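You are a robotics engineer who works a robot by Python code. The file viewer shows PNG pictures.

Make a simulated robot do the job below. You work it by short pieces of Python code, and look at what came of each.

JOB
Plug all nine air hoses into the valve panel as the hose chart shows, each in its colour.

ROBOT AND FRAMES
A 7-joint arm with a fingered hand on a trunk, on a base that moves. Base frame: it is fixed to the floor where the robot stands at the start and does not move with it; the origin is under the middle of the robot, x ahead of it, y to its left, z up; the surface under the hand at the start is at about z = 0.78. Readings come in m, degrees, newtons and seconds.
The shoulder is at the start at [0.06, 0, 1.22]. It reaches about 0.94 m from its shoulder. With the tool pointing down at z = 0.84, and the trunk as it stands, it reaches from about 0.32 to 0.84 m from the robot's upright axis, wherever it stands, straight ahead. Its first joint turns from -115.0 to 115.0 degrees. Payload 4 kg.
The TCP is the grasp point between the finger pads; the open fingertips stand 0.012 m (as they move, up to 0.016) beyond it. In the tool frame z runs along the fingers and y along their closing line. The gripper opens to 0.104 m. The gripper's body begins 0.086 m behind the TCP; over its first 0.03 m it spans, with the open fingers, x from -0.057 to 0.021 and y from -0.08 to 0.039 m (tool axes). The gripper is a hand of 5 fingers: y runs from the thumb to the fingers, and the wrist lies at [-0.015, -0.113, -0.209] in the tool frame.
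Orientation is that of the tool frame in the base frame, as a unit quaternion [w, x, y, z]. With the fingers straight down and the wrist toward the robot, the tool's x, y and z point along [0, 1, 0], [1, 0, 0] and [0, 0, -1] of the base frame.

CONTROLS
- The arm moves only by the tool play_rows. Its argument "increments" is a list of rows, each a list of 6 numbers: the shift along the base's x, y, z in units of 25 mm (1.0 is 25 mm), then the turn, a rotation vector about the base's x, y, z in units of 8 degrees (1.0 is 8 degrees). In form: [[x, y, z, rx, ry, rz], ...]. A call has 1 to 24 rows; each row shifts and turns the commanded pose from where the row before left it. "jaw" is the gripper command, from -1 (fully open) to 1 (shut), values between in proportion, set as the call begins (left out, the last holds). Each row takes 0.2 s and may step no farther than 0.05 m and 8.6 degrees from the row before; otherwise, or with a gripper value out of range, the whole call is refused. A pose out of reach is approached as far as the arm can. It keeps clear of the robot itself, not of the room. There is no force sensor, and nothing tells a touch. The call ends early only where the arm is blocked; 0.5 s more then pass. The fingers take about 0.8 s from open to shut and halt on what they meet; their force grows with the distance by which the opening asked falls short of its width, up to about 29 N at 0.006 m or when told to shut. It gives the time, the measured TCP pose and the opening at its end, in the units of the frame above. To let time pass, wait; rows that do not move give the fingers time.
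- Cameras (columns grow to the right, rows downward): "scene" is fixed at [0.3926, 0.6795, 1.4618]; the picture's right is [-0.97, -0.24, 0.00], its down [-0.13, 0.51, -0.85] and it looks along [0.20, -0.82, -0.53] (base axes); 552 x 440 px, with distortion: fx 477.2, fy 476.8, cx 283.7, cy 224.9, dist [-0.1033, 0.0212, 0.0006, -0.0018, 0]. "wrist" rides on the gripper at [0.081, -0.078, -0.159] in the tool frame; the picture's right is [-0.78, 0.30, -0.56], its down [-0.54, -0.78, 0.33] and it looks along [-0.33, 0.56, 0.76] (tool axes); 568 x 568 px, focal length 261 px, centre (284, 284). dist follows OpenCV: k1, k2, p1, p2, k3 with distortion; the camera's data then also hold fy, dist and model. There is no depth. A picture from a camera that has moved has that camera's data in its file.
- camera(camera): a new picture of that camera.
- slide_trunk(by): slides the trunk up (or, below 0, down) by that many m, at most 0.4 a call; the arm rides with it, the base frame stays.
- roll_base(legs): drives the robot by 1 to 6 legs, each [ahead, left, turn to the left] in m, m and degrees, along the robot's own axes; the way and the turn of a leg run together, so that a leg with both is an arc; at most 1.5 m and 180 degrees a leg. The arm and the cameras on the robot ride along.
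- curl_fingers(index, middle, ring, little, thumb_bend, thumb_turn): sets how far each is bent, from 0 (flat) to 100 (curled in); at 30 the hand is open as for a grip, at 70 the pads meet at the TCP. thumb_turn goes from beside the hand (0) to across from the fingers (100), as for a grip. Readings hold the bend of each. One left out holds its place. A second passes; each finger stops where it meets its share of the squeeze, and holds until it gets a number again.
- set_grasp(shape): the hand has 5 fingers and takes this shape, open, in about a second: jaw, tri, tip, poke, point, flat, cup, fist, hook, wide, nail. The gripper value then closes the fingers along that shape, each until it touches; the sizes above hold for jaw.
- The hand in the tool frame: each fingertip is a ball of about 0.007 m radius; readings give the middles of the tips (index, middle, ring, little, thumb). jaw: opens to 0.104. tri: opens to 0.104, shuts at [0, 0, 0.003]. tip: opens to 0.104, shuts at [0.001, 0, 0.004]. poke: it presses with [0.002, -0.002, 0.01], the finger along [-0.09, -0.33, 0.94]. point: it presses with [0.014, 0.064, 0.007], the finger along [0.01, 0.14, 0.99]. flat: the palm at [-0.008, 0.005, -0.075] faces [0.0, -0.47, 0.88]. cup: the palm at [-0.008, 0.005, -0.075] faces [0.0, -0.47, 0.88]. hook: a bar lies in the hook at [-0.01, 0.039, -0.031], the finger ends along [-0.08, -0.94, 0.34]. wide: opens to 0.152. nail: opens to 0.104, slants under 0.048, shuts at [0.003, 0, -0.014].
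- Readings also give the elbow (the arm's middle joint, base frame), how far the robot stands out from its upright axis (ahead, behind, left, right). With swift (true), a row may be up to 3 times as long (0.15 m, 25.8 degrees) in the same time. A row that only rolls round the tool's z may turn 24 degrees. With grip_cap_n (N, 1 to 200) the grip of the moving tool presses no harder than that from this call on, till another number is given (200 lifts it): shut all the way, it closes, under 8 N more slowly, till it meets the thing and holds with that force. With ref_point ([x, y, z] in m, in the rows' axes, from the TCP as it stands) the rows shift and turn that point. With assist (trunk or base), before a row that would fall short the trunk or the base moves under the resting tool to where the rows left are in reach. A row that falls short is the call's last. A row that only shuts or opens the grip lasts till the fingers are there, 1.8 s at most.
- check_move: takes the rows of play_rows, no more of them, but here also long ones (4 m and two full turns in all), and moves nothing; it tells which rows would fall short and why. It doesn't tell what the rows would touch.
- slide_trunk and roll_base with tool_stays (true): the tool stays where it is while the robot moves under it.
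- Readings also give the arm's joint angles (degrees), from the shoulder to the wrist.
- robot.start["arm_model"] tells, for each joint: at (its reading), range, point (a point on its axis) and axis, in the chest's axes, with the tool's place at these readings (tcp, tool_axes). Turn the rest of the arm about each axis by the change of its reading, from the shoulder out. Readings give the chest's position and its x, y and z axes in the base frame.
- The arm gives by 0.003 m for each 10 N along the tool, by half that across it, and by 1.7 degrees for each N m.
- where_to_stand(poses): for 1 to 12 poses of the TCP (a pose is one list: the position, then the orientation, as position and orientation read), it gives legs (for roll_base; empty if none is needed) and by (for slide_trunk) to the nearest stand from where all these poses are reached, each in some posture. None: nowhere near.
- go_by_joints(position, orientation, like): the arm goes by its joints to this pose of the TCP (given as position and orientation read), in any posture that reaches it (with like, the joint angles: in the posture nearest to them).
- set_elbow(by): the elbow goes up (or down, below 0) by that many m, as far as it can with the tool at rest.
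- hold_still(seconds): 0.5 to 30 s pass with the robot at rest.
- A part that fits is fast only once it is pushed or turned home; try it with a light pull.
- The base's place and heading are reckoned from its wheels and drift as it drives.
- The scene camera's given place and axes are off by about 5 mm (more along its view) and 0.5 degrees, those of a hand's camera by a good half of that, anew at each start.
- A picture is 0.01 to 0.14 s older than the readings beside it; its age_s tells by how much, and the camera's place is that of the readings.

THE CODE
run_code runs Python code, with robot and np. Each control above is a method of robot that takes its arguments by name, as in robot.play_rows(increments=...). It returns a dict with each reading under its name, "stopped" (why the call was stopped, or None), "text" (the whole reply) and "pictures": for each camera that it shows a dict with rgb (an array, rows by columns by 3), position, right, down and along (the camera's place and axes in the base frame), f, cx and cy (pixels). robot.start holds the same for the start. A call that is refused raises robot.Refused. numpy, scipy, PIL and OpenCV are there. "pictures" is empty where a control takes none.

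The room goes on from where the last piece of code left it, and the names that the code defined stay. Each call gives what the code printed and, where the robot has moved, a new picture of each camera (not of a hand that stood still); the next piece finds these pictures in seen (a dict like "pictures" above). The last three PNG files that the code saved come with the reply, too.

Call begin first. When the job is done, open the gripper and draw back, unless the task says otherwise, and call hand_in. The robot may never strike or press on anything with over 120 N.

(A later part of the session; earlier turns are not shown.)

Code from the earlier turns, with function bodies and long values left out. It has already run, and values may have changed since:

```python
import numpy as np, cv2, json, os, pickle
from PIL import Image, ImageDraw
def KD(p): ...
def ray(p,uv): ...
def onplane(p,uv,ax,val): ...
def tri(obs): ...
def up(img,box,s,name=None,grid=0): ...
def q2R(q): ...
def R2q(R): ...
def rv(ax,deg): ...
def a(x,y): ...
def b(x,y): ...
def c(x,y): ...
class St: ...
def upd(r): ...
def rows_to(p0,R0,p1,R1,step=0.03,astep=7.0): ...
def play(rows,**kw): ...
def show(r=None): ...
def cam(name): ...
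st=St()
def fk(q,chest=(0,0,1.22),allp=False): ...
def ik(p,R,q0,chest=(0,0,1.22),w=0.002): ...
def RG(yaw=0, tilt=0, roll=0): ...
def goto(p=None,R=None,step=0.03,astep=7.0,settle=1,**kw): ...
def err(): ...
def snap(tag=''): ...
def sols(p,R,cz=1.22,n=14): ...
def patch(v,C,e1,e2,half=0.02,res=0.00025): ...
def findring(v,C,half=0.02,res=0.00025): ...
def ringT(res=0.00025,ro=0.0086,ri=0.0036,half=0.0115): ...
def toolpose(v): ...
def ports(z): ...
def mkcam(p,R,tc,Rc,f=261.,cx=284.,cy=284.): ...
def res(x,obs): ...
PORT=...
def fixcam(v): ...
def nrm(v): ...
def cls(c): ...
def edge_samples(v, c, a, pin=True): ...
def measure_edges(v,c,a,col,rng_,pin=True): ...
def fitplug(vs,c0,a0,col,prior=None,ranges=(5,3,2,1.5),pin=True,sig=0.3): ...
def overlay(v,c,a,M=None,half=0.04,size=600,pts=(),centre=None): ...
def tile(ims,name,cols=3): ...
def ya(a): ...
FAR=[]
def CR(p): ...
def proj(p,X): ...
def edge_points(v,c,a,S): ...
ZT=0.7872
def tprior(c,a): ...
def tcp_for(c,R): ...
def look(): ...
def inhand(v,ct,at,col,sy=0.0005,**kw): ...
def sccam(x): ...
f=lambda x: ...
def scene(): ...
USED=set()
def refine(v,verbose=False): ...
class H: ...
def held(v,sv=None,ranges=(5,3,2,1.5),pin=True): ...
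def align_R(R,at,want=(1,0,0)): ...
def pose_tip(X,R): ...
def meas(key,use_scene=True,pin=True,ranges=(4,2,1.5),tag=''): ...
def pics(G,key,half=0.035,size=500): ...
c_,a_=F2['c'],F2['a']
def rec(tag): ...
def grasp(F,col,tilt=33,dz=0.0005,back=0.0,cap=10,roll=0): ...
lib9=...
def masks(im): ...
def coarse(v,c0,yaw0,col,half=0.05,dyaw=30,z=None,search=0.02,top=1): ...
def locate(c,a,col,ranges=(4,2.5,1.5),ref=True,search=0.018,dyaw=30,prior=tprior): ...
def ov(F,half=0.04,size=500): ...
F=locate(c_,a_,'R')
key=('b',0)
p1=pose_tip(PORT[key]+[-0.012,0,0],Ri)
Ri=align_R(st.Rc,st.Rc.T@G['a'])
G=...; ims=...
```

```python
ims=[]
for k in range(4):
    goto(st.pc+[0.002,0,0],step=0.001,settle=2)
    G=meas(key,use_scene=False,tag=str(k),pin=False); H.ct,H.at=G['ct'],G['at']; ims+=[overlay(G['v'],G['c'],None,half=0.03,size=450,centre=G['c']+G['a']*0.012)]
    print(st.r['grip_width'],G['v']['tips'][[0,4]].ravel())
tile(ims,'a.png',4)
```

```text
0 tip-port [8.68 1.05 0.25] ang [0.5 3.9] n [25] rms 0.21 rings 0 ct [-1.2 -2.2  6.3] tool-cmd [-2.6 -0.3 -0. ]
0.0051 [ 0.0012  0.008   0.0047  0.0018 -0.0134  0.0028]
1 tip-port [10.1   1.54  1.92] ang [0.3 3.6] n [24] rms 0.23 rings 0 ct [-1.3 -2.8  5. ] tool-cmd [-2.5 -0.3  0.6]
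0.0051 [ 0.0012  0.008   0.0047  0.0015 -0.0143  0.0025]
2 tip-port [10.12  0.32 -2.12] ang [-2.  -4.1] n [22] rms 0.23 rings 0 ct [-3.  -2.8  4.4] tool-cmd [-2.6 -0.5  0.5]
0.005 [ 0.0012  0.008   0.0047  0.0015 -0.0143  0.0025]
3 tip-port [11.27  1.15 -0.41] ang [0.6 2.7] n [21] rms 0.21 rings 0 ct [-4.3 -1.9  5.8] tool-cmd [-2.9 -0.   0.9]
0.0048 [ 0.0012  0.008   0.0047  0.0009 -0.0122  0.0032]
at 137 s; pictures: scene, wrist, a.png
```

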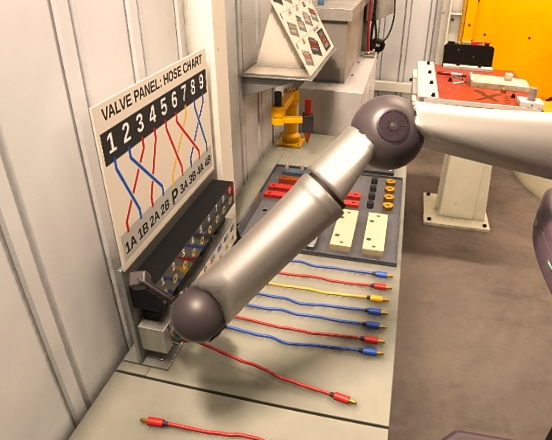

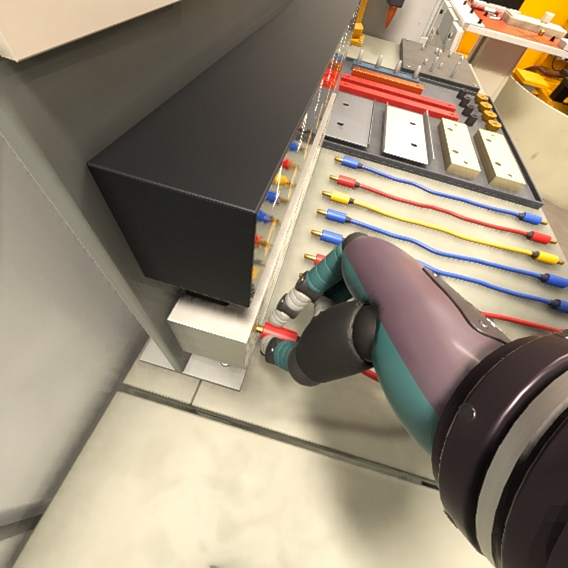

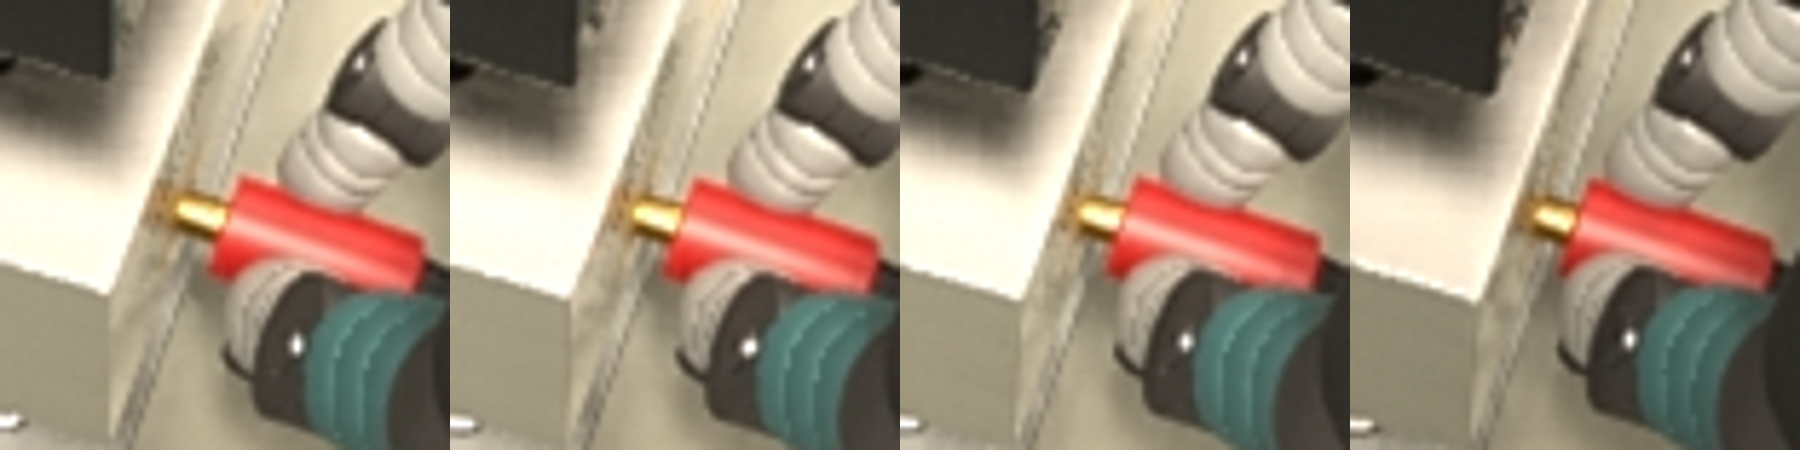

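```python
def sprior(key):
    P=PORT[key]
    return lambda c,a:[(c[1]-P[1]+a[1]*(P[0]-c[0]))/0.0005,(c[2]-P[2]+a[2]*(P[0]-c[0]))/0.0004,a[2]/0.03]
def seated(key,col,v=None,depth=0.011,verbose=True):
    v=v or refine(look()); P=PORT[key]
    G=fitplug([v],P+[depth-0.027,0,0],[1,0,0],col,prior=sprior(key),ranges=(4,2.5,1.5),pin=False); G['v']=v
    G['depth']=(G['tip'][0]-P[0])*1000
    if verbose: print('depth %.1f'%G['depth'],'ang',ya(G['a']),G['n'],'rms %.2f'%G['rms'],'rings',v.get('nring'),'tool-cmd',((v['tp']-st.pc)*1000).round(1),'ct',(v['tR'].T@(G['c']-v['tp'])*1000).round(1),'w',st.r['grip_width'])
    return G
goto(st.pc+[-0.002,0,0],step=0.002,settle=1)
play([[0]*6]*3,jaw=0.55)
G=seated(key,'R'); ims=[ov(G,0.03,450)]
Rg=RG(0,36); pg=tcp_for(PORT[key]+[G['depth']*1e-3-0.027-0.005,0,-0.0005],Rg)+[0.0003,0.001,-0.001]
goto(pg,Rg,step=0.003,astep=3,settle=2)
G=seated(key,'R'); ims.append(ov(G,0.03,450))
play([[0]*6],jaw=1,grip_cap_n=7); play([[0]*6]*4,grip_cap_n=200)
G=seated(key,'R'); ims.append(ov(G,0.03,450)); print(G['v']['tips'][[0,4]].ravel())
tile(ims,'a.png',3)
```

```text
depth 9.2 ang [-0.8  1. ] [34] rms 0.22 rings 0 tool-cmd [-0.4  0.4  1. ] ct [-6.2 -1.2  3.7] w 0.023
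depth 9.4 ang [-1.4  1.3] [40] rms 0.19 rings 6 tool-cmd [-0.1 -1.   0.2] ct [ 5.1 -0.   6. ] w 0.023
depth 9.6 ang [1.6 1.1] [32] rms 0.22 rings 5 tool-cmd [-0.  -1.2  0.4] ct [5.1 0.4 6.1] w 0.0067
[ 0.0007  0.0103  0.0048  0.0002 -0.0121  0.0025]
at 143 s; pictures: scene, wrist, a.png
```

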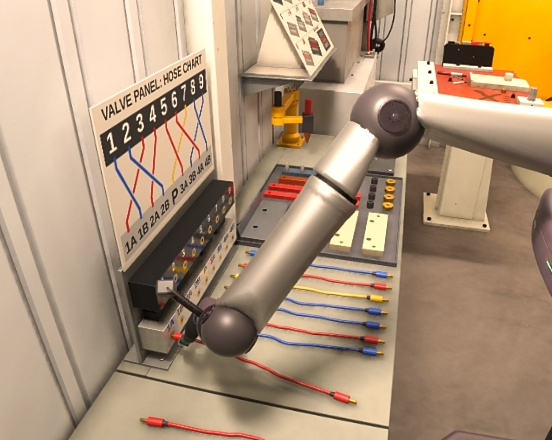

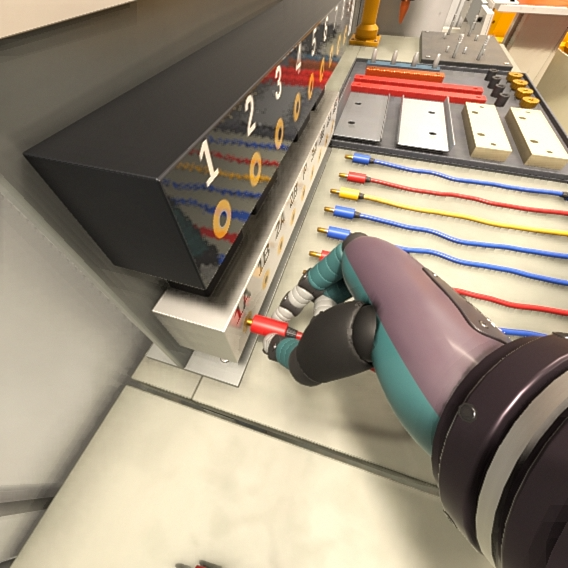

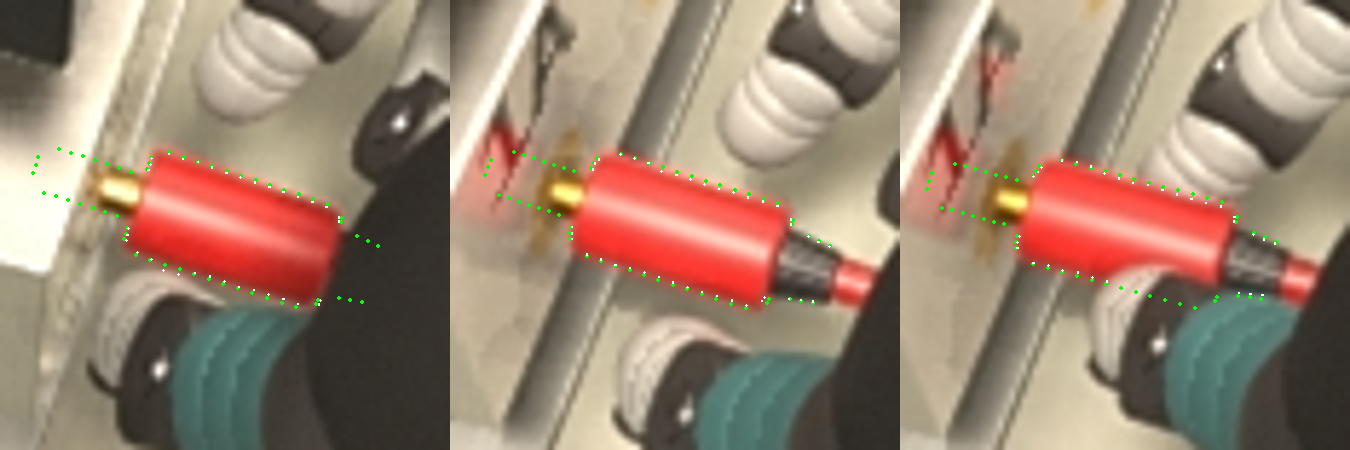

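```python
ims=[]
for k in range(5):
    goto(st.pc+[0.002,0,0],step=0.001,settle=2)
    G=seated(key,'R',depth=G['depth']*1e-3+0.001); ims.append(ov(G,0.03,360))
    if G['depth']>13.5 and k>2: break
tile(ims,'a.png',5)
```

```text
depth 9.6 ang [1.3 0.9] [32] rms 0.22 rings 5 tool-cmd [-1.3 -1.3  0.1] ct [4.7 0.4 5.4] w 0.0066
depth 9.5 ang [1.3 0.8] [32] rms 0.22 rings 4 tool-cmd [-2.7 -1.4 -0.4] ct [4.5 0.3 4.6] w 0.0066
depth 9.8 ang [1.3 1.1] [32] rms 0.21 rings 2 tool-cmd [-4.3 -1.5 -0.3] ct [4.3 0.4 4.6] w 0.0066
depth 9.9 ang [2.  1.7] [32] rms 0.22 rings 1 tool-cmd [-5.8 -1.5 -0.4] ct [3.9 0.5 4.5] w 0.0067
depth 11.1 ang [-1.6  0.2] [16] rms 0.14 rings 0 tool-cmd [-3.  -0.4 -0.2] ct [1.1 0.1 2.1] w 0.0067
at 148 s; pictures: scene, wrist, a.png
```

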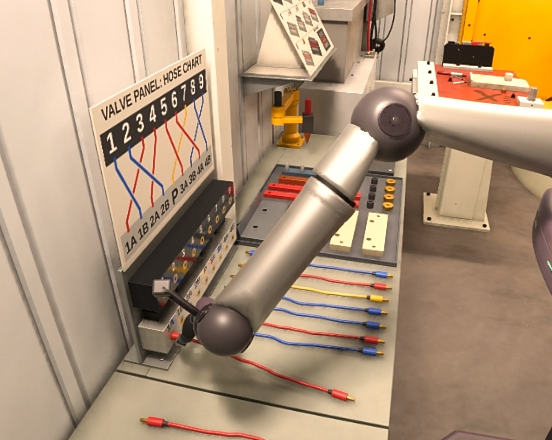

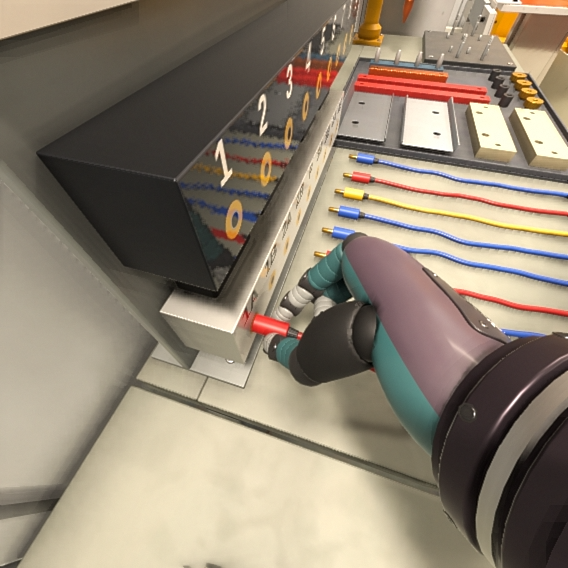

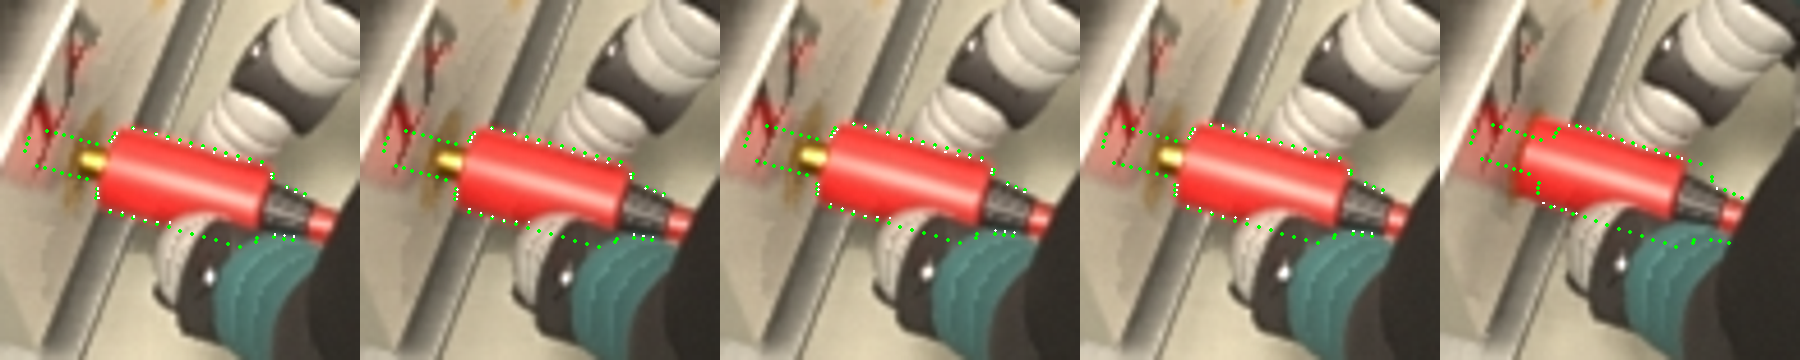

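```python
G=seated(key,'R',depth=0.014); ims=[ov(G,0.03,450)]
goto(st.pc+[-0.0055,0,0],step=0.002,settle=2)
G=seated(key,'R',depth=0.014); ims.append(ov(G,0.03,450))
goto(st.pc+[0.002,0,0],step=0.002,settle=1)
play([[0]*6]*3,jaw=0.55)
goto(st.pc+[-0.012,0,0.022],step=0.008,settle=2)
USED.add(key)
G=seated(key,'R',depth=0.014); ims.append(ov(G,0.03,450)); tile(ims,'a.png')
```

```text
depth 15.6 ang [0.4 0.7] [32] rms 0.25 rings 0 tool-cmd [-3.  -0.4 -0.2] ct [4.7 0.5 4.9] w 0.0067
depth 14.0 ang [1.1 0.8] [31] rms 0.24 rings 3 tool-cmd [-0.5 -0.5  0.3] ct [5.5 0.6 6.3] w 0.0066
depth 14.7 ang [-0.8 -0.1] [35] rms 0.21 rings 5 tool-cmd [-0.  -0.8  0.5] ct [ 0.9  0.1 29.9] w 0.0256
at 153 s; pictures: scene, wrist, a.png
```

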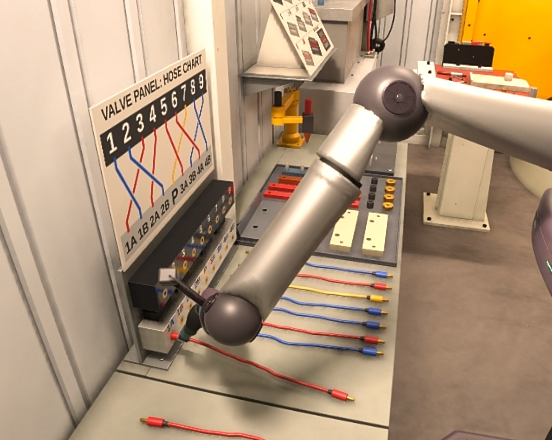

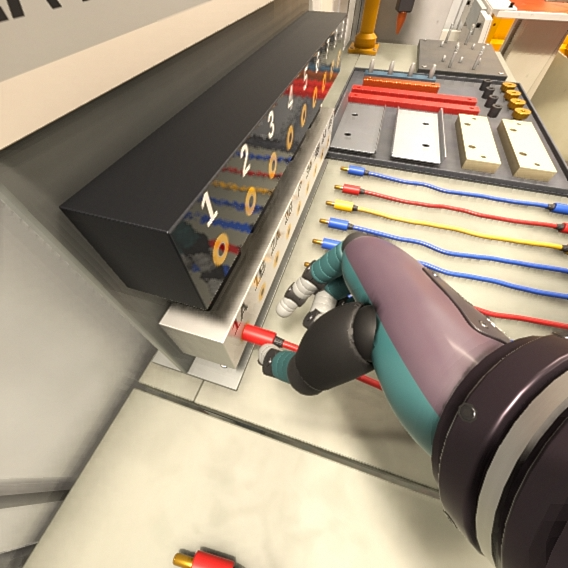

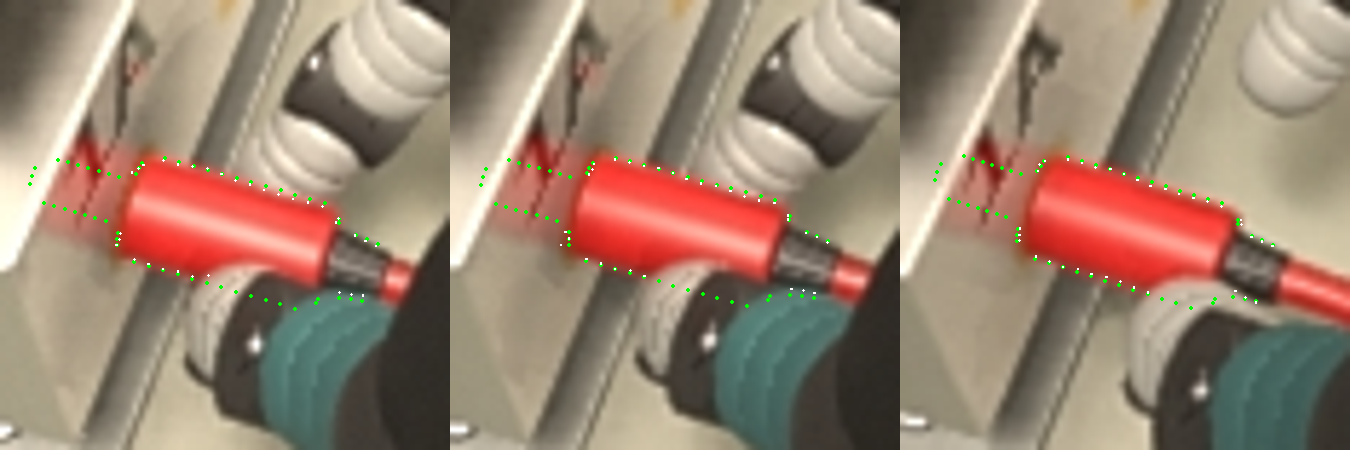

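```python
lib10=r'''
def pick_far(c,a,col,tilt=40,cap=10):
    Rg=RG(ya(a)[0],tilt)
    p=tcp_for(np.array(c)+[-0.012,0,0.028],Rg)
    zs=0.885
    if np.linalg.norm((p-st.pc)[:2])>0.01:
        goto([min(st.pc[0],0.69),st.pc[1],max(st.pc[2],zs)],step=0.015,settle=0)
        goto([p[0],p[1],zs],Rg,jaw=0.48,settle=0)
    goto(p,Rg,step=0.015,settle=3,jaw=0.48)
    F=locate(c,a,col); IM.append(ov(F,size=400))
    if not F['ok']: return None
    G=grasp(F,col,tilt=tilt,cap=cap); IM.append(ov(G,size=400))
    H.R0=RG(0,tilt); H.at0=H.R0.T@np.array([1.,0,0])
    return G if G['ok'] else None
def held2(v,sag=None,ssd=2.5,ranges=(4,2,1.5),pin=True):
    R,p=v['tR'],v['tp']; tm=H.tm
    def pr(c,a):
        c_=R.T@(c-p); a_=R.T@a; d=tm-c_; d=d-(d@a_)*a_
        out=[d[1]/0.0004,np.linalg.norm(d-[0,d[1],0])/0.004]
        if sag is not None: out.append((np.degrees(np.arctan2(H.at0[2],H.at0[0])-np.arctan2(a_[2],a_[0]))-sag)/ssd)
        return out
    G=fitplug([v],p+R@H.ct,R@H.at,H.col,prior=pr,ranges=ranges,pin=pin)
    G['ct']=R.T@(G['c']-p); G['at']=R.T@G['a']; G['v']=v
    G['sag']=np.degrees(np.arctan2(H.at0[2],H.at0[0])-np.arctan2(G['at'][2],G['at'][0])); return G
def meas2(key,sag=None,pin=True,tag='',ssd=2.5):
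    v=refine(look()); tm=(v['tips'][0]+v['tips'][4])/2
    H.tms.append(tm); H.tm=np.mean(H.tms[-3:],0)
    G=held2(v,sag,ssd,pin=pin); G['d']=(G['tip']-PORT[key])*1000; G['off']=v['tp']-st.pc
    G['ok']=G['n'][0]>=(28 if pin else 15) and st.r['grip_width']>0.0025
    print(tag,'tip-port',G['d'].round(1),'ang',ya(G['a']),'sag %.1f'%G['sag'],G['n'],'rms %.2f'%G['rms'],'rings',v['nring'],'ct',(G['ct']*1000).round(1),'off',(G['off']*1000).round(1),'w',st.r['grip_width'])
    if G['ok']: H.ct,H.at=G['ct'],G['at']
    return G
def pic2(G,key,size=400,half=0.035):
    return overlay(G['v'],G['c'],G['a'],G['M'][0],half=half,size=size,pts=[PORT[key]],centre=G['tip']-G['a']*0.014)
def line_up(key,sag=4,gaps=(0.010,0.005,0.003),ssd=2.5):
    H.tms=[]; G=meas2(key,sag,tag='L0',ssd=ssd)
    for gap in gaps:
        if not G['ok']: IM.append(pic2(G,key)); return None
        Ri=align_R(st.Rc,st.Rc.T@G['a']); dR=Ri@st.Rc.T
        tip_rel=G['tip']-st.pc
        goto(PORT[key]+[-gap,0,0]-dR@tip_rel,Ri,step=0.004,astep=3,settle=3)
        G=meas2(key,sag,tag='L%d'%(gap*1000),ssd=ssd)
    IM.append(pic2(G,key)); sv=scene(); IM.append(overlay(sv,G['c'],G['a'],half=0.035,size=400,pts=[PORT[key]],centre=G['tip']-G['a']*0.014))
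    return G if G['ok'] else None
def carry_bottom(key):
    at=rv([0,1,0],4)@H.at if False else H.at
    Ri=align_R(H.R0,at); p1=pose_tip(PORT[key]+[-0.016,0,0],Ri)
    goto([min(st.pc[0],p1[0]),st.pc[1],p1[2]],step=0.012,settle=0)
    goto(p1,Ri,step=0.01,settle=3)
IM=[]
'''
open('lib10.py','w').write(lib10); exec(lib10)
key=('b',1); IM=[]
G=pick_far(FAR[2]['c'],FAR[2]['a'],'B')
if G:
    carry_bottom(key); G=line_up(key)
tile(IM,'a.png',4)
```

```text
locate 0.93 [0.6923 0.0202 0.7871] [-3.9 -0.3] [57] 0.16 off [ 0.4 -1.4  1.1]
grasp: touch err [-1.4 -0.6  1.1] width 0.0086 ct [-0.8  0.1  6.4] ang [-3.4 -2.1] [42] 0.13 tips [ 0.5 11.4  4.3] [  1.4 -11.2   3. ]
L0 tip-port [-16.2  -1.7   3.4] ang [-2.   4.9] sag 3.2 [42] rms 0.16 rings 11 ct [-0.2  0.2  6.4] off [-0.5 -0.8  0.7] w 0.009
L10 tip-port [-10.    0.5   0.3] ang [0.4 0.4] sag 3.2 [41] rms 0.16 rings 9 ct [-0.3  0.1  6.3] off [-0.3 -0.6  0.8] w 0.0087
L5 tip-port [-5.  -0.3  0.6] ang [-0.5  0.6] sag 4.0 [41] rms 0.20 rings 8 ct [-0.2  0.   6.2] off [-0.2 -0.7  1. ] w 0.0087
L3 tip-port [-3.7  2.   0.8] ang [3.4 1.1] sag 5.2 [41] rms 0.23 rings 7 ct [-0.6 -0.1  5.8] off [-0.3 -0.4  1.3] w 0.0087
at 172 s; pictures: scene, wrist, a.png
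```

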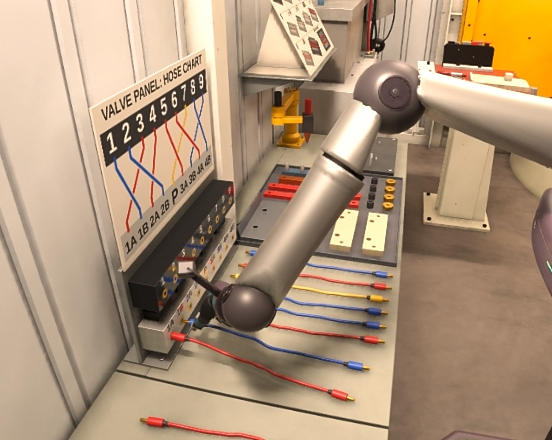

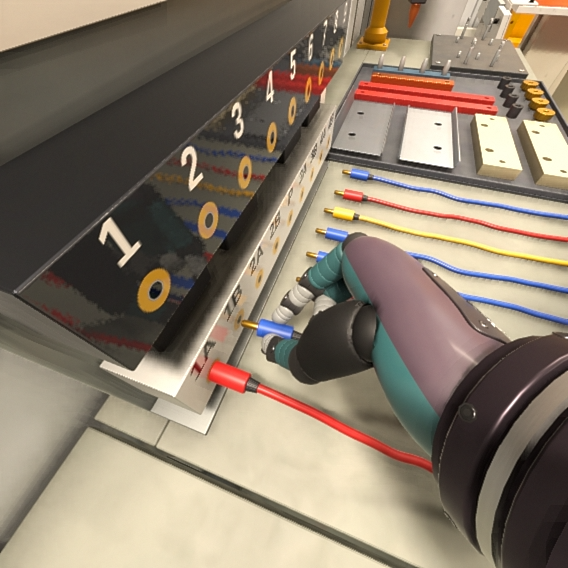

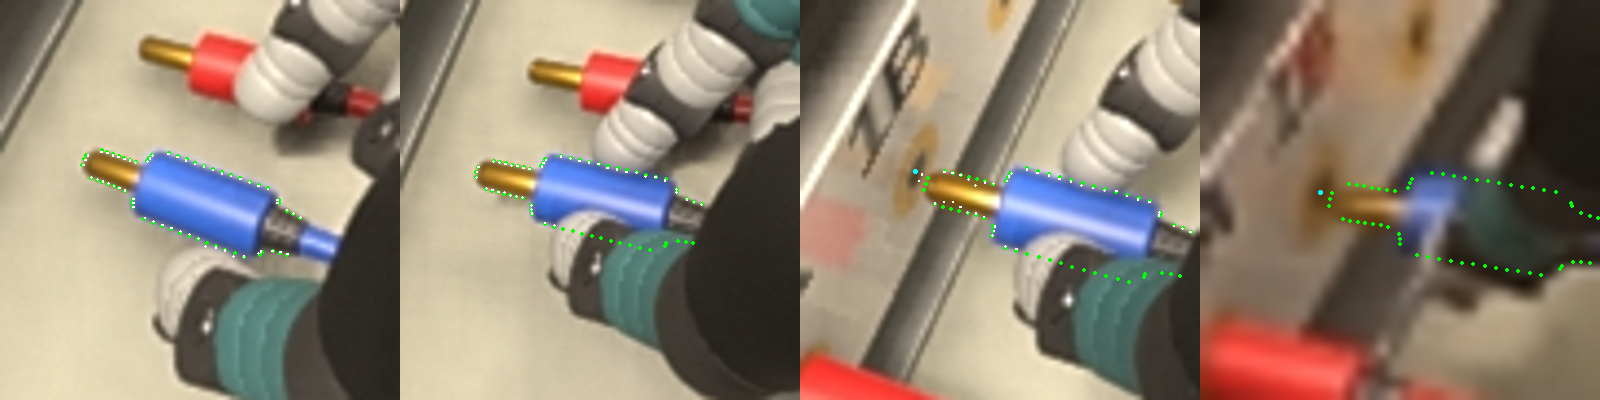

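```python
v=G['v']; th=np.linspace(0,2*np.pi,24)
ring=[PORT[key]+0.0086*np.array([0,np.cos(t),np.sin(t)]) for t in th]+[PORT[('b',2)]+0.0086*np.array([0,np.cos(t),np.sin(t)]) for t in th]
tile([overlay(v,G['c'],G['a'],G['M'][0],half=0.03,size=850,pts=ring,centre=G['tip']),overlay(v,G['c'],None,half=0.03,size=850,centre=G['tip'])],'a.png')
print(v['dx'],v['rrms'])
sv=scene(); ringall=[PORT[k] for k in PORT]
im=up(sv,(140,180,250,360),6); d=ImageDraw.Draw(im)
for X in ringall:
    u=(proj(sv,X)-[140,180]+.5)*6; d.ellipse([u[0]-1.5,u[1]-1.5,u[0]+1.5,u[1]+1.5],fill=(0,255,255))
im.save('b.png')
```

```text
[-0.177  -0.3436  0.9843  0.4595 -0.0582  0.3528] 0.1362856439648379
at 172 s; pictures: a.png, b.png
```

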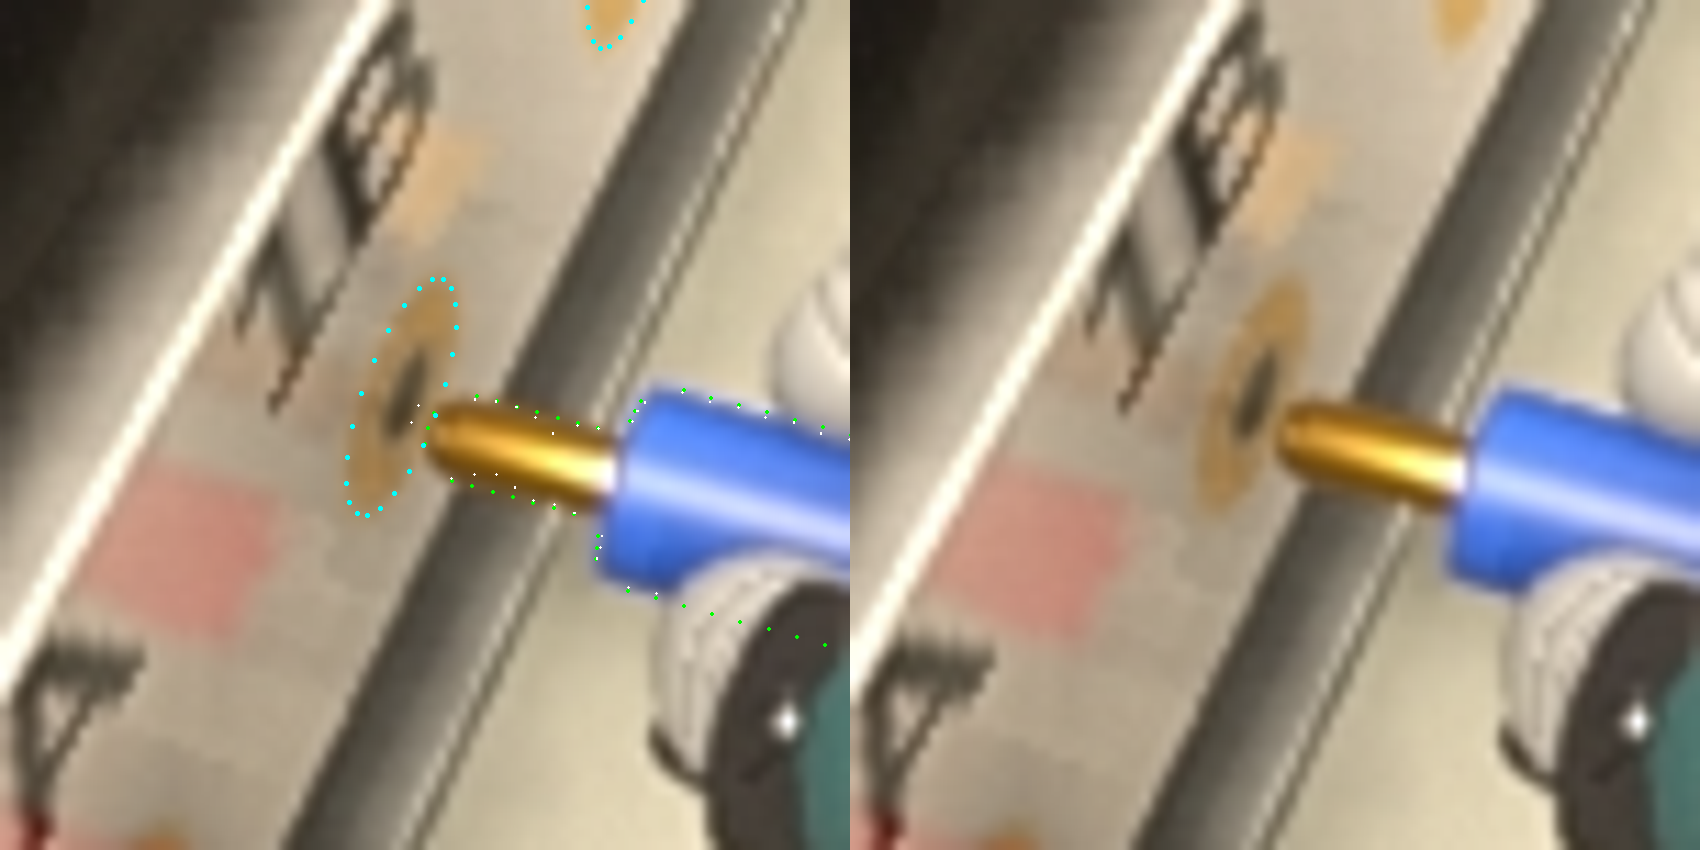

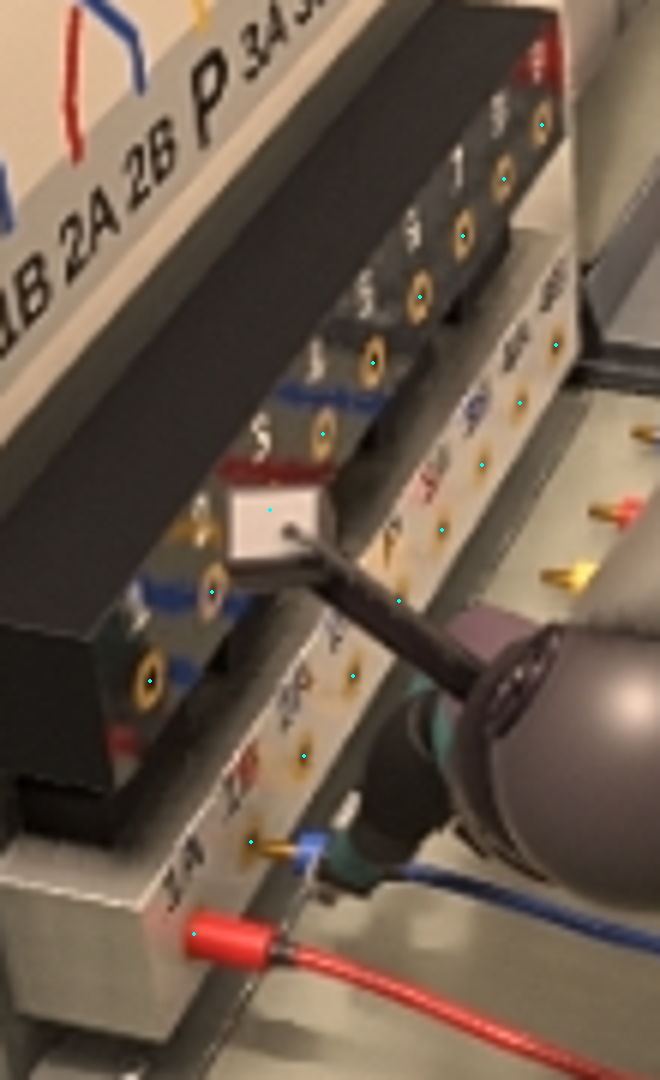

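```python
IM=[]
G=meas2(key,4,tag='again'); G=line_up(key,gaps=(0.005,0.004)); tile(IM,'a.png',4)
```

```text
again tip-port [-3.7  1.9  0.5] ang [3.6 0.6] sag 4.7 [40] rms 0.22 rings 7 ct [-0.8 -0.   6. ] off [-0.3 -0.5  1.4] w 0.0087
L0 tip-port [-3.7  1.9  0.5] ang [3.6 0.7] sag 4.7 [40] rms 0.22 rings 8 ct [-0.8 -0.   5.9] off [-0.3 -0.5  1.3] w 0.0087
L5 tip-port [-4.3 -1.5 -0.3] ang [-2.9  0.4] sag 5.2 [42] rms 0.19 rings 8 ct [-0.3  0.1  6.4] off [-0.2 -0.5  0.9] w 0.0094
L4 tip-port [-4.7  1.3 -0.2] ang [1.6 0. ] sag 5.3 [42] rms 0.19 rings 8 ct [-0.5 -0.2  5.8] off [-0.4 -0.2  0.4] w 0.0099
at 175 s; pictures: scene, wrist, a.png
```

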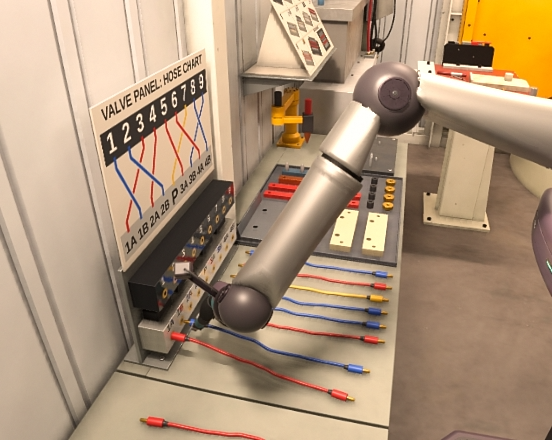

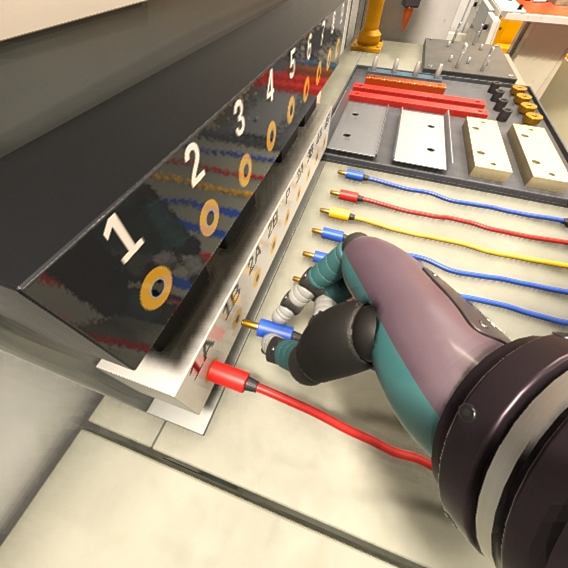

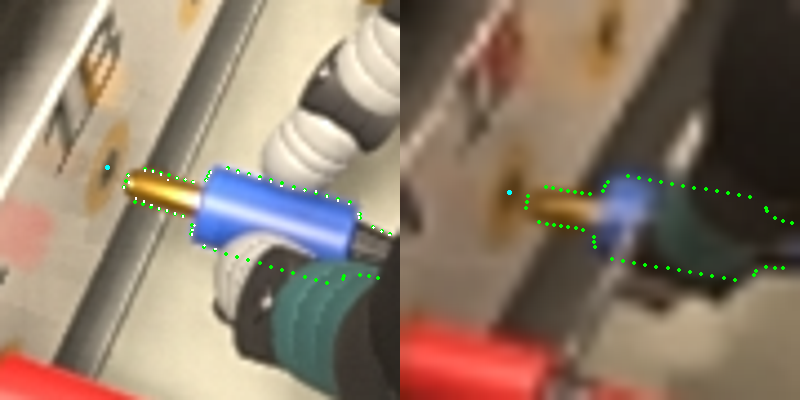

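```python
lib11=r'''
def trim(key,G,sag=4,gap=0.003,tol=0.55,n=5,ssd=2.5,bias=(0,0)):
    for i in range(n):
        e=G['d']-np.array([-gap*1000,bias[0],bias[1]])
        if abs(e[1])<tol and abs(e[2])<tol*1.2 and abs(e[0])<1.2: return G
        goto(st.pc-e*1e-3*[1,0.8,0.8],step=0.003,settle=3)
        G=meas2(key,sag,tag='T%d'%i,ssd=ssd)
        if not G['ok']: return None
    return G
def probe(key,sag):
    v=refine(look()); G=held2(v,sag,2.0,ranges=(4,2.5,1.5),pin=False); d=(G['tip']-PORT[key])*1000
    print('  feed: tip-port',d.round(1),'ang',ya(G['a']),G['n'],'rings',v['nring'],'ct',(G['ct']*1000).round(1),'off',((v['tp']-st.pc)*1000).round(1),'w',st.r['grip_width'])
    G['d']=d; return G
def feed(key,G):
    # returns depth reached; stops if the pin stands on the face
    x0=st.pc[0]-G['d'][0]*1e-3; sag=G['sag']
    goto([x0+0.003,st.pc[1],st.pc[2]],step=0.0012,settle=2); P=probe(key,sag)
    if P['d'][0]<1.3:
        IM.append(pic2(P,key)); goto([x0-0.004,st.pc[1],st.pc[2]],step=0.002,settle=3); return P['d'][0]
    goto([x0+0.006,st.pc[1],st.pc[2]],step=0.0012,settle=2); P=probe(key,sag)
    if P['d'][0]<3.5:
        IM.append(pic2(P,key)); goto([x0-0.004,st.pc[1],st.pc[2]],step=0.002,settle=3); return min(P['d'][0],2.0)
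    goto([x0+0.0115,st.pc[1],st.pc[2]],step=0.0015,settle=2); P=probe(key,sag); IM.append(pic2(P,key))
    return P['d'][0]
def push_home(key,col,tilt=37,roll=0):
    play([[0]*6]*3,jaw=0.56)
    G=seated(key,col,depth=0.0095)
    if G['n'][0]<20 or G['depth']<6: IM.append(ov(G,0.03,400)); print('NOT IN'); return False
    off=G['v']['tp']-st.pc
    Rg=RG(0,tilt,roll); pg=tcp_for(PORT[key]+[G['depth']*1e-3-0.027-0.004,0,0],Rg)-off*[0,1,1]-Rg@np.array([0,0,0.0006])
    goto(pg,Rg,step=0.003,astep=3,settle=2)
    play([[0]*6],jaw=1,grip_cap_n=7); play([[0]*6]*4,grip_cap_n=200)
    G=seated(key,col,depth=G['depth']*1e-3); x0=st.pc[0]; d0=G['depth']
    if st.r['grip_width']<0.003: IM.append(ov(G,0.03,400)); print('LOST'); play([[0]*6]*3,jaw=0.56); return False
    for dx in (0.0105,0.0125,0.0145):
        goto([x0+dx+(9.5-d0)*1e-3,st.pc[1],st.pc[2]],step=0.0015,settle=2)
        G=seated(key,col,depth=0.014)
        if not(G['n'][0]>=24 and G['depth']>13):
            G2=seated(key,col,v=G['v'],depth=0.0105)
            if G2['n'][0]>G['n'][0]: G=G2
        if G['depth']>13: break
    IM.append(ov(G,0.03,400))
    if G['depth']<=13:
        goto([x0,st.pc[1],st.pc[2]],step=0.003); play([[0]*6]*3,jaw=0.56); print('NOT HOME'); return False
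    xn=G['v']['tp'][0]
    goto([xn-0.0035,st.pc[1],st.pc[2]],step=0.002,settle=2)
    print('pull:',end=' '); G=seated(key,col,depth=0.014)
    goto([xn-0.001,st.pc[1],st.pc[2]],step=0.002,settle=0)
    play([[0]*6]*3,jaw=0.54)
    goto(st.pc-st.Rc[:,2]*0.025,step=0.008,settle=2)
    USED.add(key); print('free:',end=' '); G=seated(key,col,depth=0.014); IM.append(ov(G,0.03,400))
    return G['depth']>13
'''
open('lib11.py','w').write(lib11); exec(lib11)
IM=[]
G=trim(key,G); IM.append(pic2(G,key))
d=feed(key,G); print('depth',d); tile(IM,'a.png',4)
```

```text
T0 tip-port [-2.4 -2.7 -2. ] ang [-3.1 -3.3] sag 1.9 [39] rms 0.25 rings 7 ct [-0.4 -0.1  6.4] off [-0.1 -0.9  0.4] w 0.0082
T1 tip-port [-2.9  0.6  3. ] ang [-2.6  1.3] sag 6.6 [39] rms 0.21 rings 7 ct [ 0.  -0.3  6. ] off [-0.1 -0.2  1. ] w 0.0088
T2 tip-port [-2.3 -0.6  0.5] ang [-2.2  1.9] sag 7.2 [39] rms 0.22 rings 7 ct [ 0.1 -0.4  5.9] off [ 0.6 -1.2  0.5] w 0.0088
T3 tip-port [-3.7  1.7 -0.2] ang [0.8 0.7] sag 6.0 [40] rms 0.24 rings 7 ct [-0.5 -0.4  5.9] off [ 0.4 -0.8  1.2] w 0.0094
T4 tip-port [-3.2  0.5  0. ] ang [0.9 1.5] sag 6.8 [39] rms 0.23 rings 7 ct [-0.6 -0.3  6. ] off [ 0.2 -0.6  1. ] w 0.0094
  feed: tip-port [ 2.2 -0.   0.1] ang [-0.7  3. ] [25] rings 7 ct [-0.6 -0.3  6.3] off [-0.8 -0.4  0.7] w 0.0083
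  feed: tip-port [ 2.8 -2.7 -5.9] ang [-7.7  1.5] [15] rings 4 ct [-5.9 -1.1  9.7] off [-0.6 -0.5  1.1] w 0.0086
depth 2.0
at 189 s; pictures: scene, wrist, a.png
```

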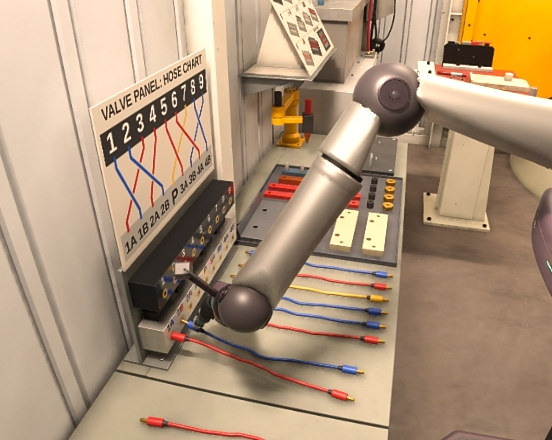

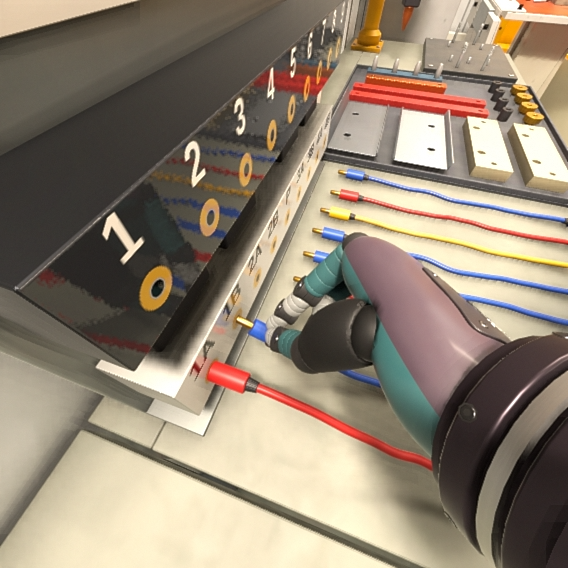

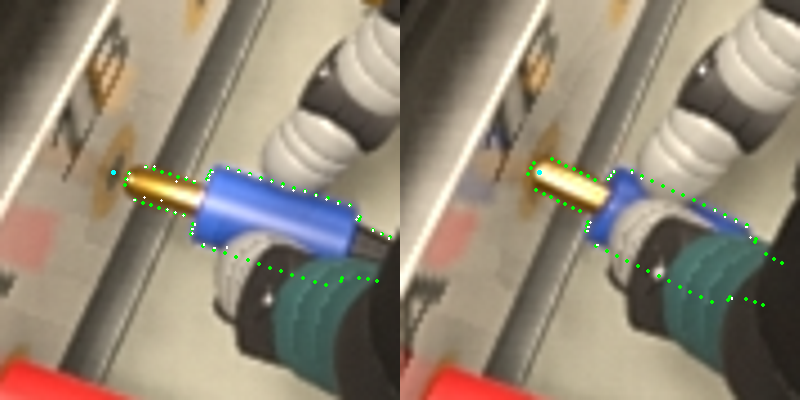

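```python
v=refine(look()); sv=scene(); print(st.r['grip_width'],st.r['fingertips'])
P=PORT[key]
tile([overlay(v,P-[0.015,0,0.005],None,half=0.04,size=750,pts=[P]),overlay(sv,P-[0.03,0,0.01],None,half=0.06,size=750,pts=[P])],'a.png')
```

```text
0.0 [[0.0029, 0.0038, 0.0038], [-0.0091, -0.0028, -0.0541], [-0.0247, -0.0071, -0.0617], [-0.0366, -0.0076, -0.0671], [-0.0002, -0.0067, 0.0025]]
at 189 s; pictures: a.png
```

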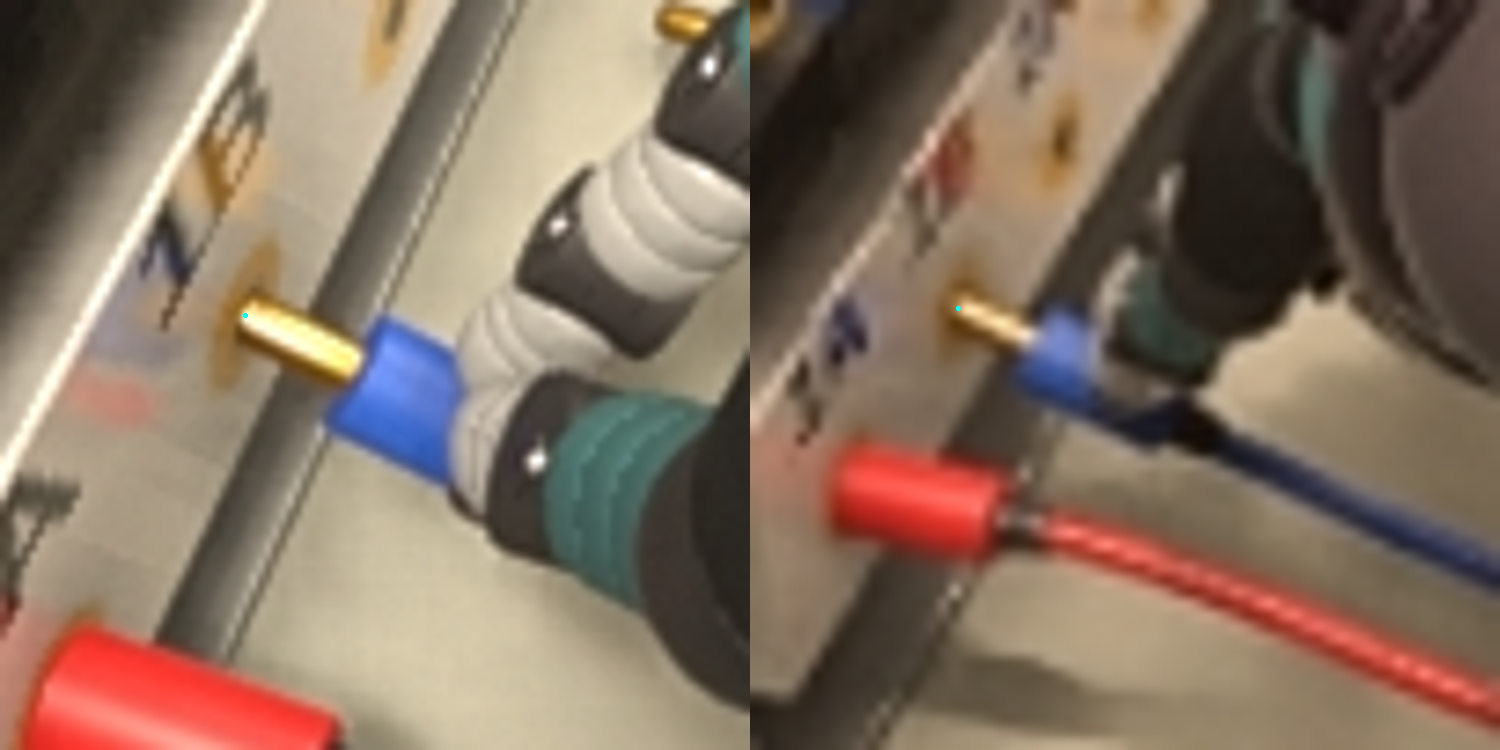

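```python
IM=[]
goto(st.pc+[-0.002,0,0.004],step=0.003,jaw=0.5,settle=4)
v=refine(look()); sv=scene(); P=PORT[key]
a0=rv([0,0,1],-3)@rv([0,1,0],-18)@np.array([1.,0,0])
def pr(c,a):
    t=c+a*0.027-P; return [t[1]/0.0007,t[2]/0.0007,(t[0]-0.001)/0.002]
G=fitplug([v],P+[0.001,0,0]-a0*0.027,a0,'B',prior=pr,ranges=(6,4,2,1.5)); print(G['c'],(G['tip']-P)*1000,ya(G['a']),G['n'],G['rms'],G['sd'])
G=fitplug([v,sv],G['c'],G['a'],'B',prior=pr,ranges=(2,1.5)); print(G['c'],(G['tip']-P)*1000,ya(G['a']),G['n'],G['rms'],G['sd'])
tile([overlay(v,G['c'],G['a'],G['M'][0],half=0.04,size=700,pts=[P]),overlay(sv,G['c'],G['a'],G['M'][1],half=0.05,size=700,pts=[P])],'a.png'); print(v['tp']-st.pc)
```

```text
[0.7163 0.0738 0.8264] [ 1.5507 -0.2507 -0.2769] [-1.8 18.6] [43] 0.23169538878253365 [0.2742 0.6581 1.6305 1.2495 3.3229 0.0625]
[0.7166 0.0729 0.8241] [ 0.8249 -0.1825 -0.0807] [ 0.4 24.2] [42, 32] 0.24246446087359047 [0.1518 0.1989 0.4484 0.5375 1.1445 0.0495]
[-0.0002 -0.0005  0.0006]
at 190 s; pictures: scene, wrist, a.png
```

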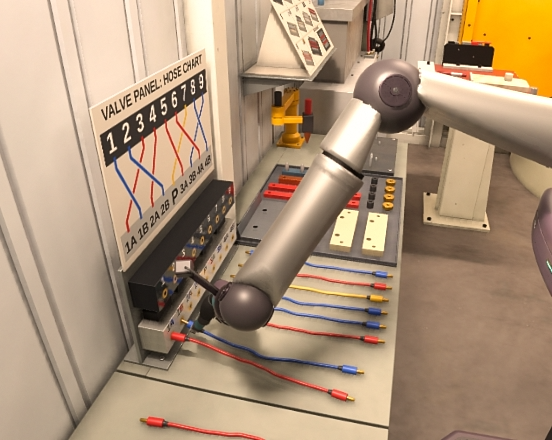

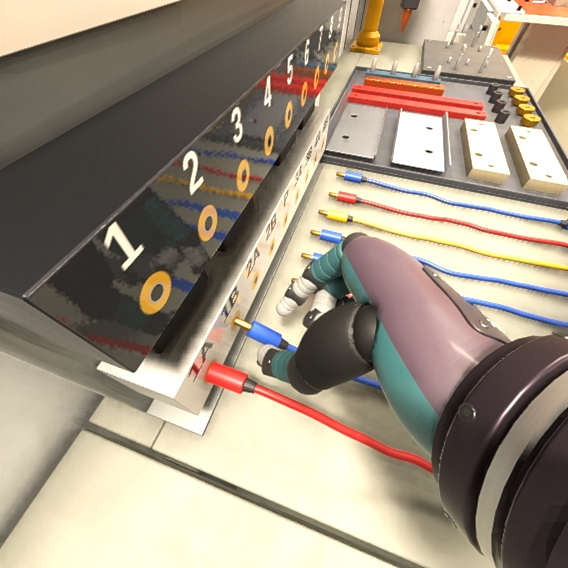

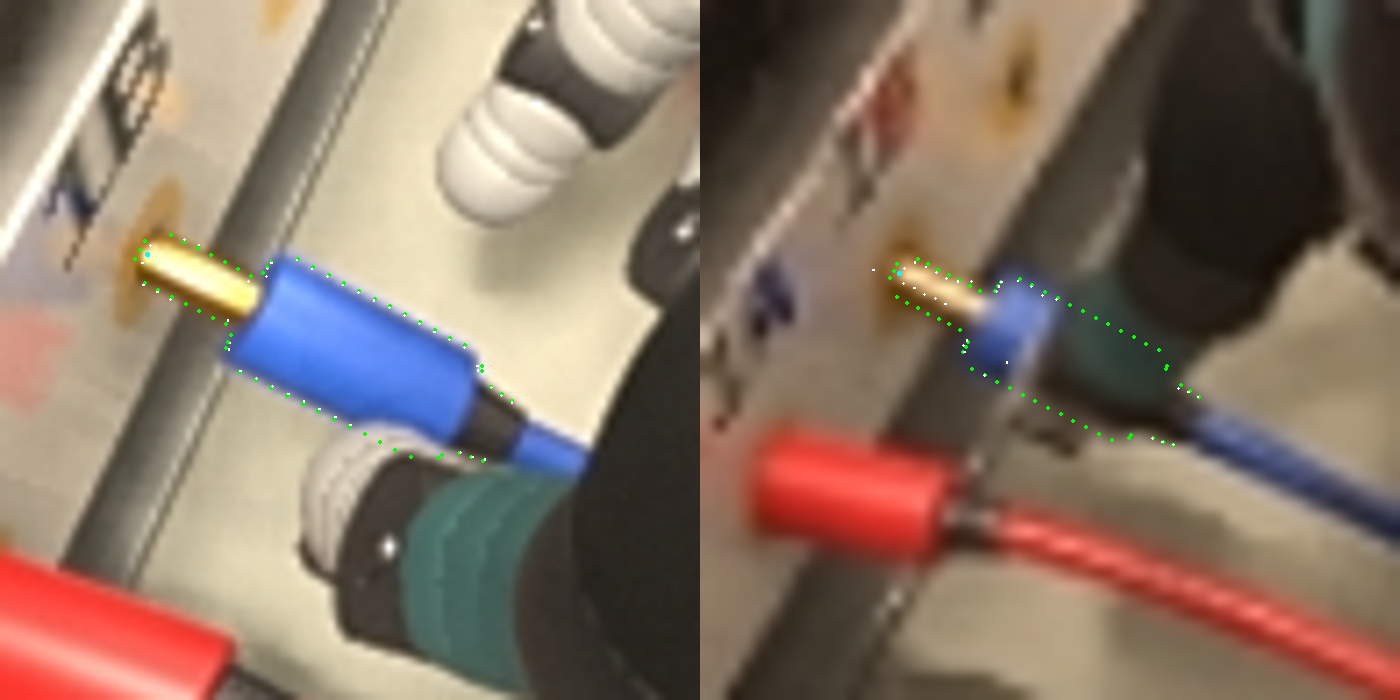

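```python
IM=[]
off=v['tp']-st.pc; c_,a_=G['c'].copy(),G['a'].copy()
Rt=align_R(np.eye(3),np.array([1.,0,0]),a_); Rg=Rt@RG(0,32,15)
pg=tcp_for(c_-0.002*a_,Rg)-off
goto(pg-Rg[:,2]*0.008,Rg,step=0.004,astep=4,settle=0); goto(pg,Rg,step=0.003,settle=2)
v=refine(look()); G=fitplug([v],c_,a_,'B',prior=lambda c,a:pr(c,a)+[(a[2]-a_[2])/0.03],ranges=(4,2,1.5)); G['v']=v; print(G['c'],ya(G['a']),G['n'],v['tR'].T@(G['c']-v['tp'])); IM.append(ov(G))
play([[0]*6],jaw=1,grip_cap_n=6); play([[0]*6]*4,grip_cap_n=200)
H.ct=v['tR'].T@(G['c']-v['tp']); H.at=v['tR'].T@G['a']; H.at0=H.at.copy(); H.tms=[]
G=meas2(key,0); IM.append(ov(G)); print(G['v']['tips'][[0,4]]); tile(IM,'a.png')
```

```text
[0.7172 0.0728 0.8238] [ 0.4 24.4] [45] [0.0023 0.0003 0.0056]
 tip-port [-0.1  2.1  1.8] ang [ 5.8 25.6] sag 0.0 [36] rms 0.28 rings 13 ct [ 3.  -0.3  3.9] off [-0.4 -0.6  0.8] w 0.007
[[ 0.0007  0.0106  0.0038]
 [-0.0001 -0.011   0.0019]]
at 196 s; pictures: scene, wrist, a.png
```

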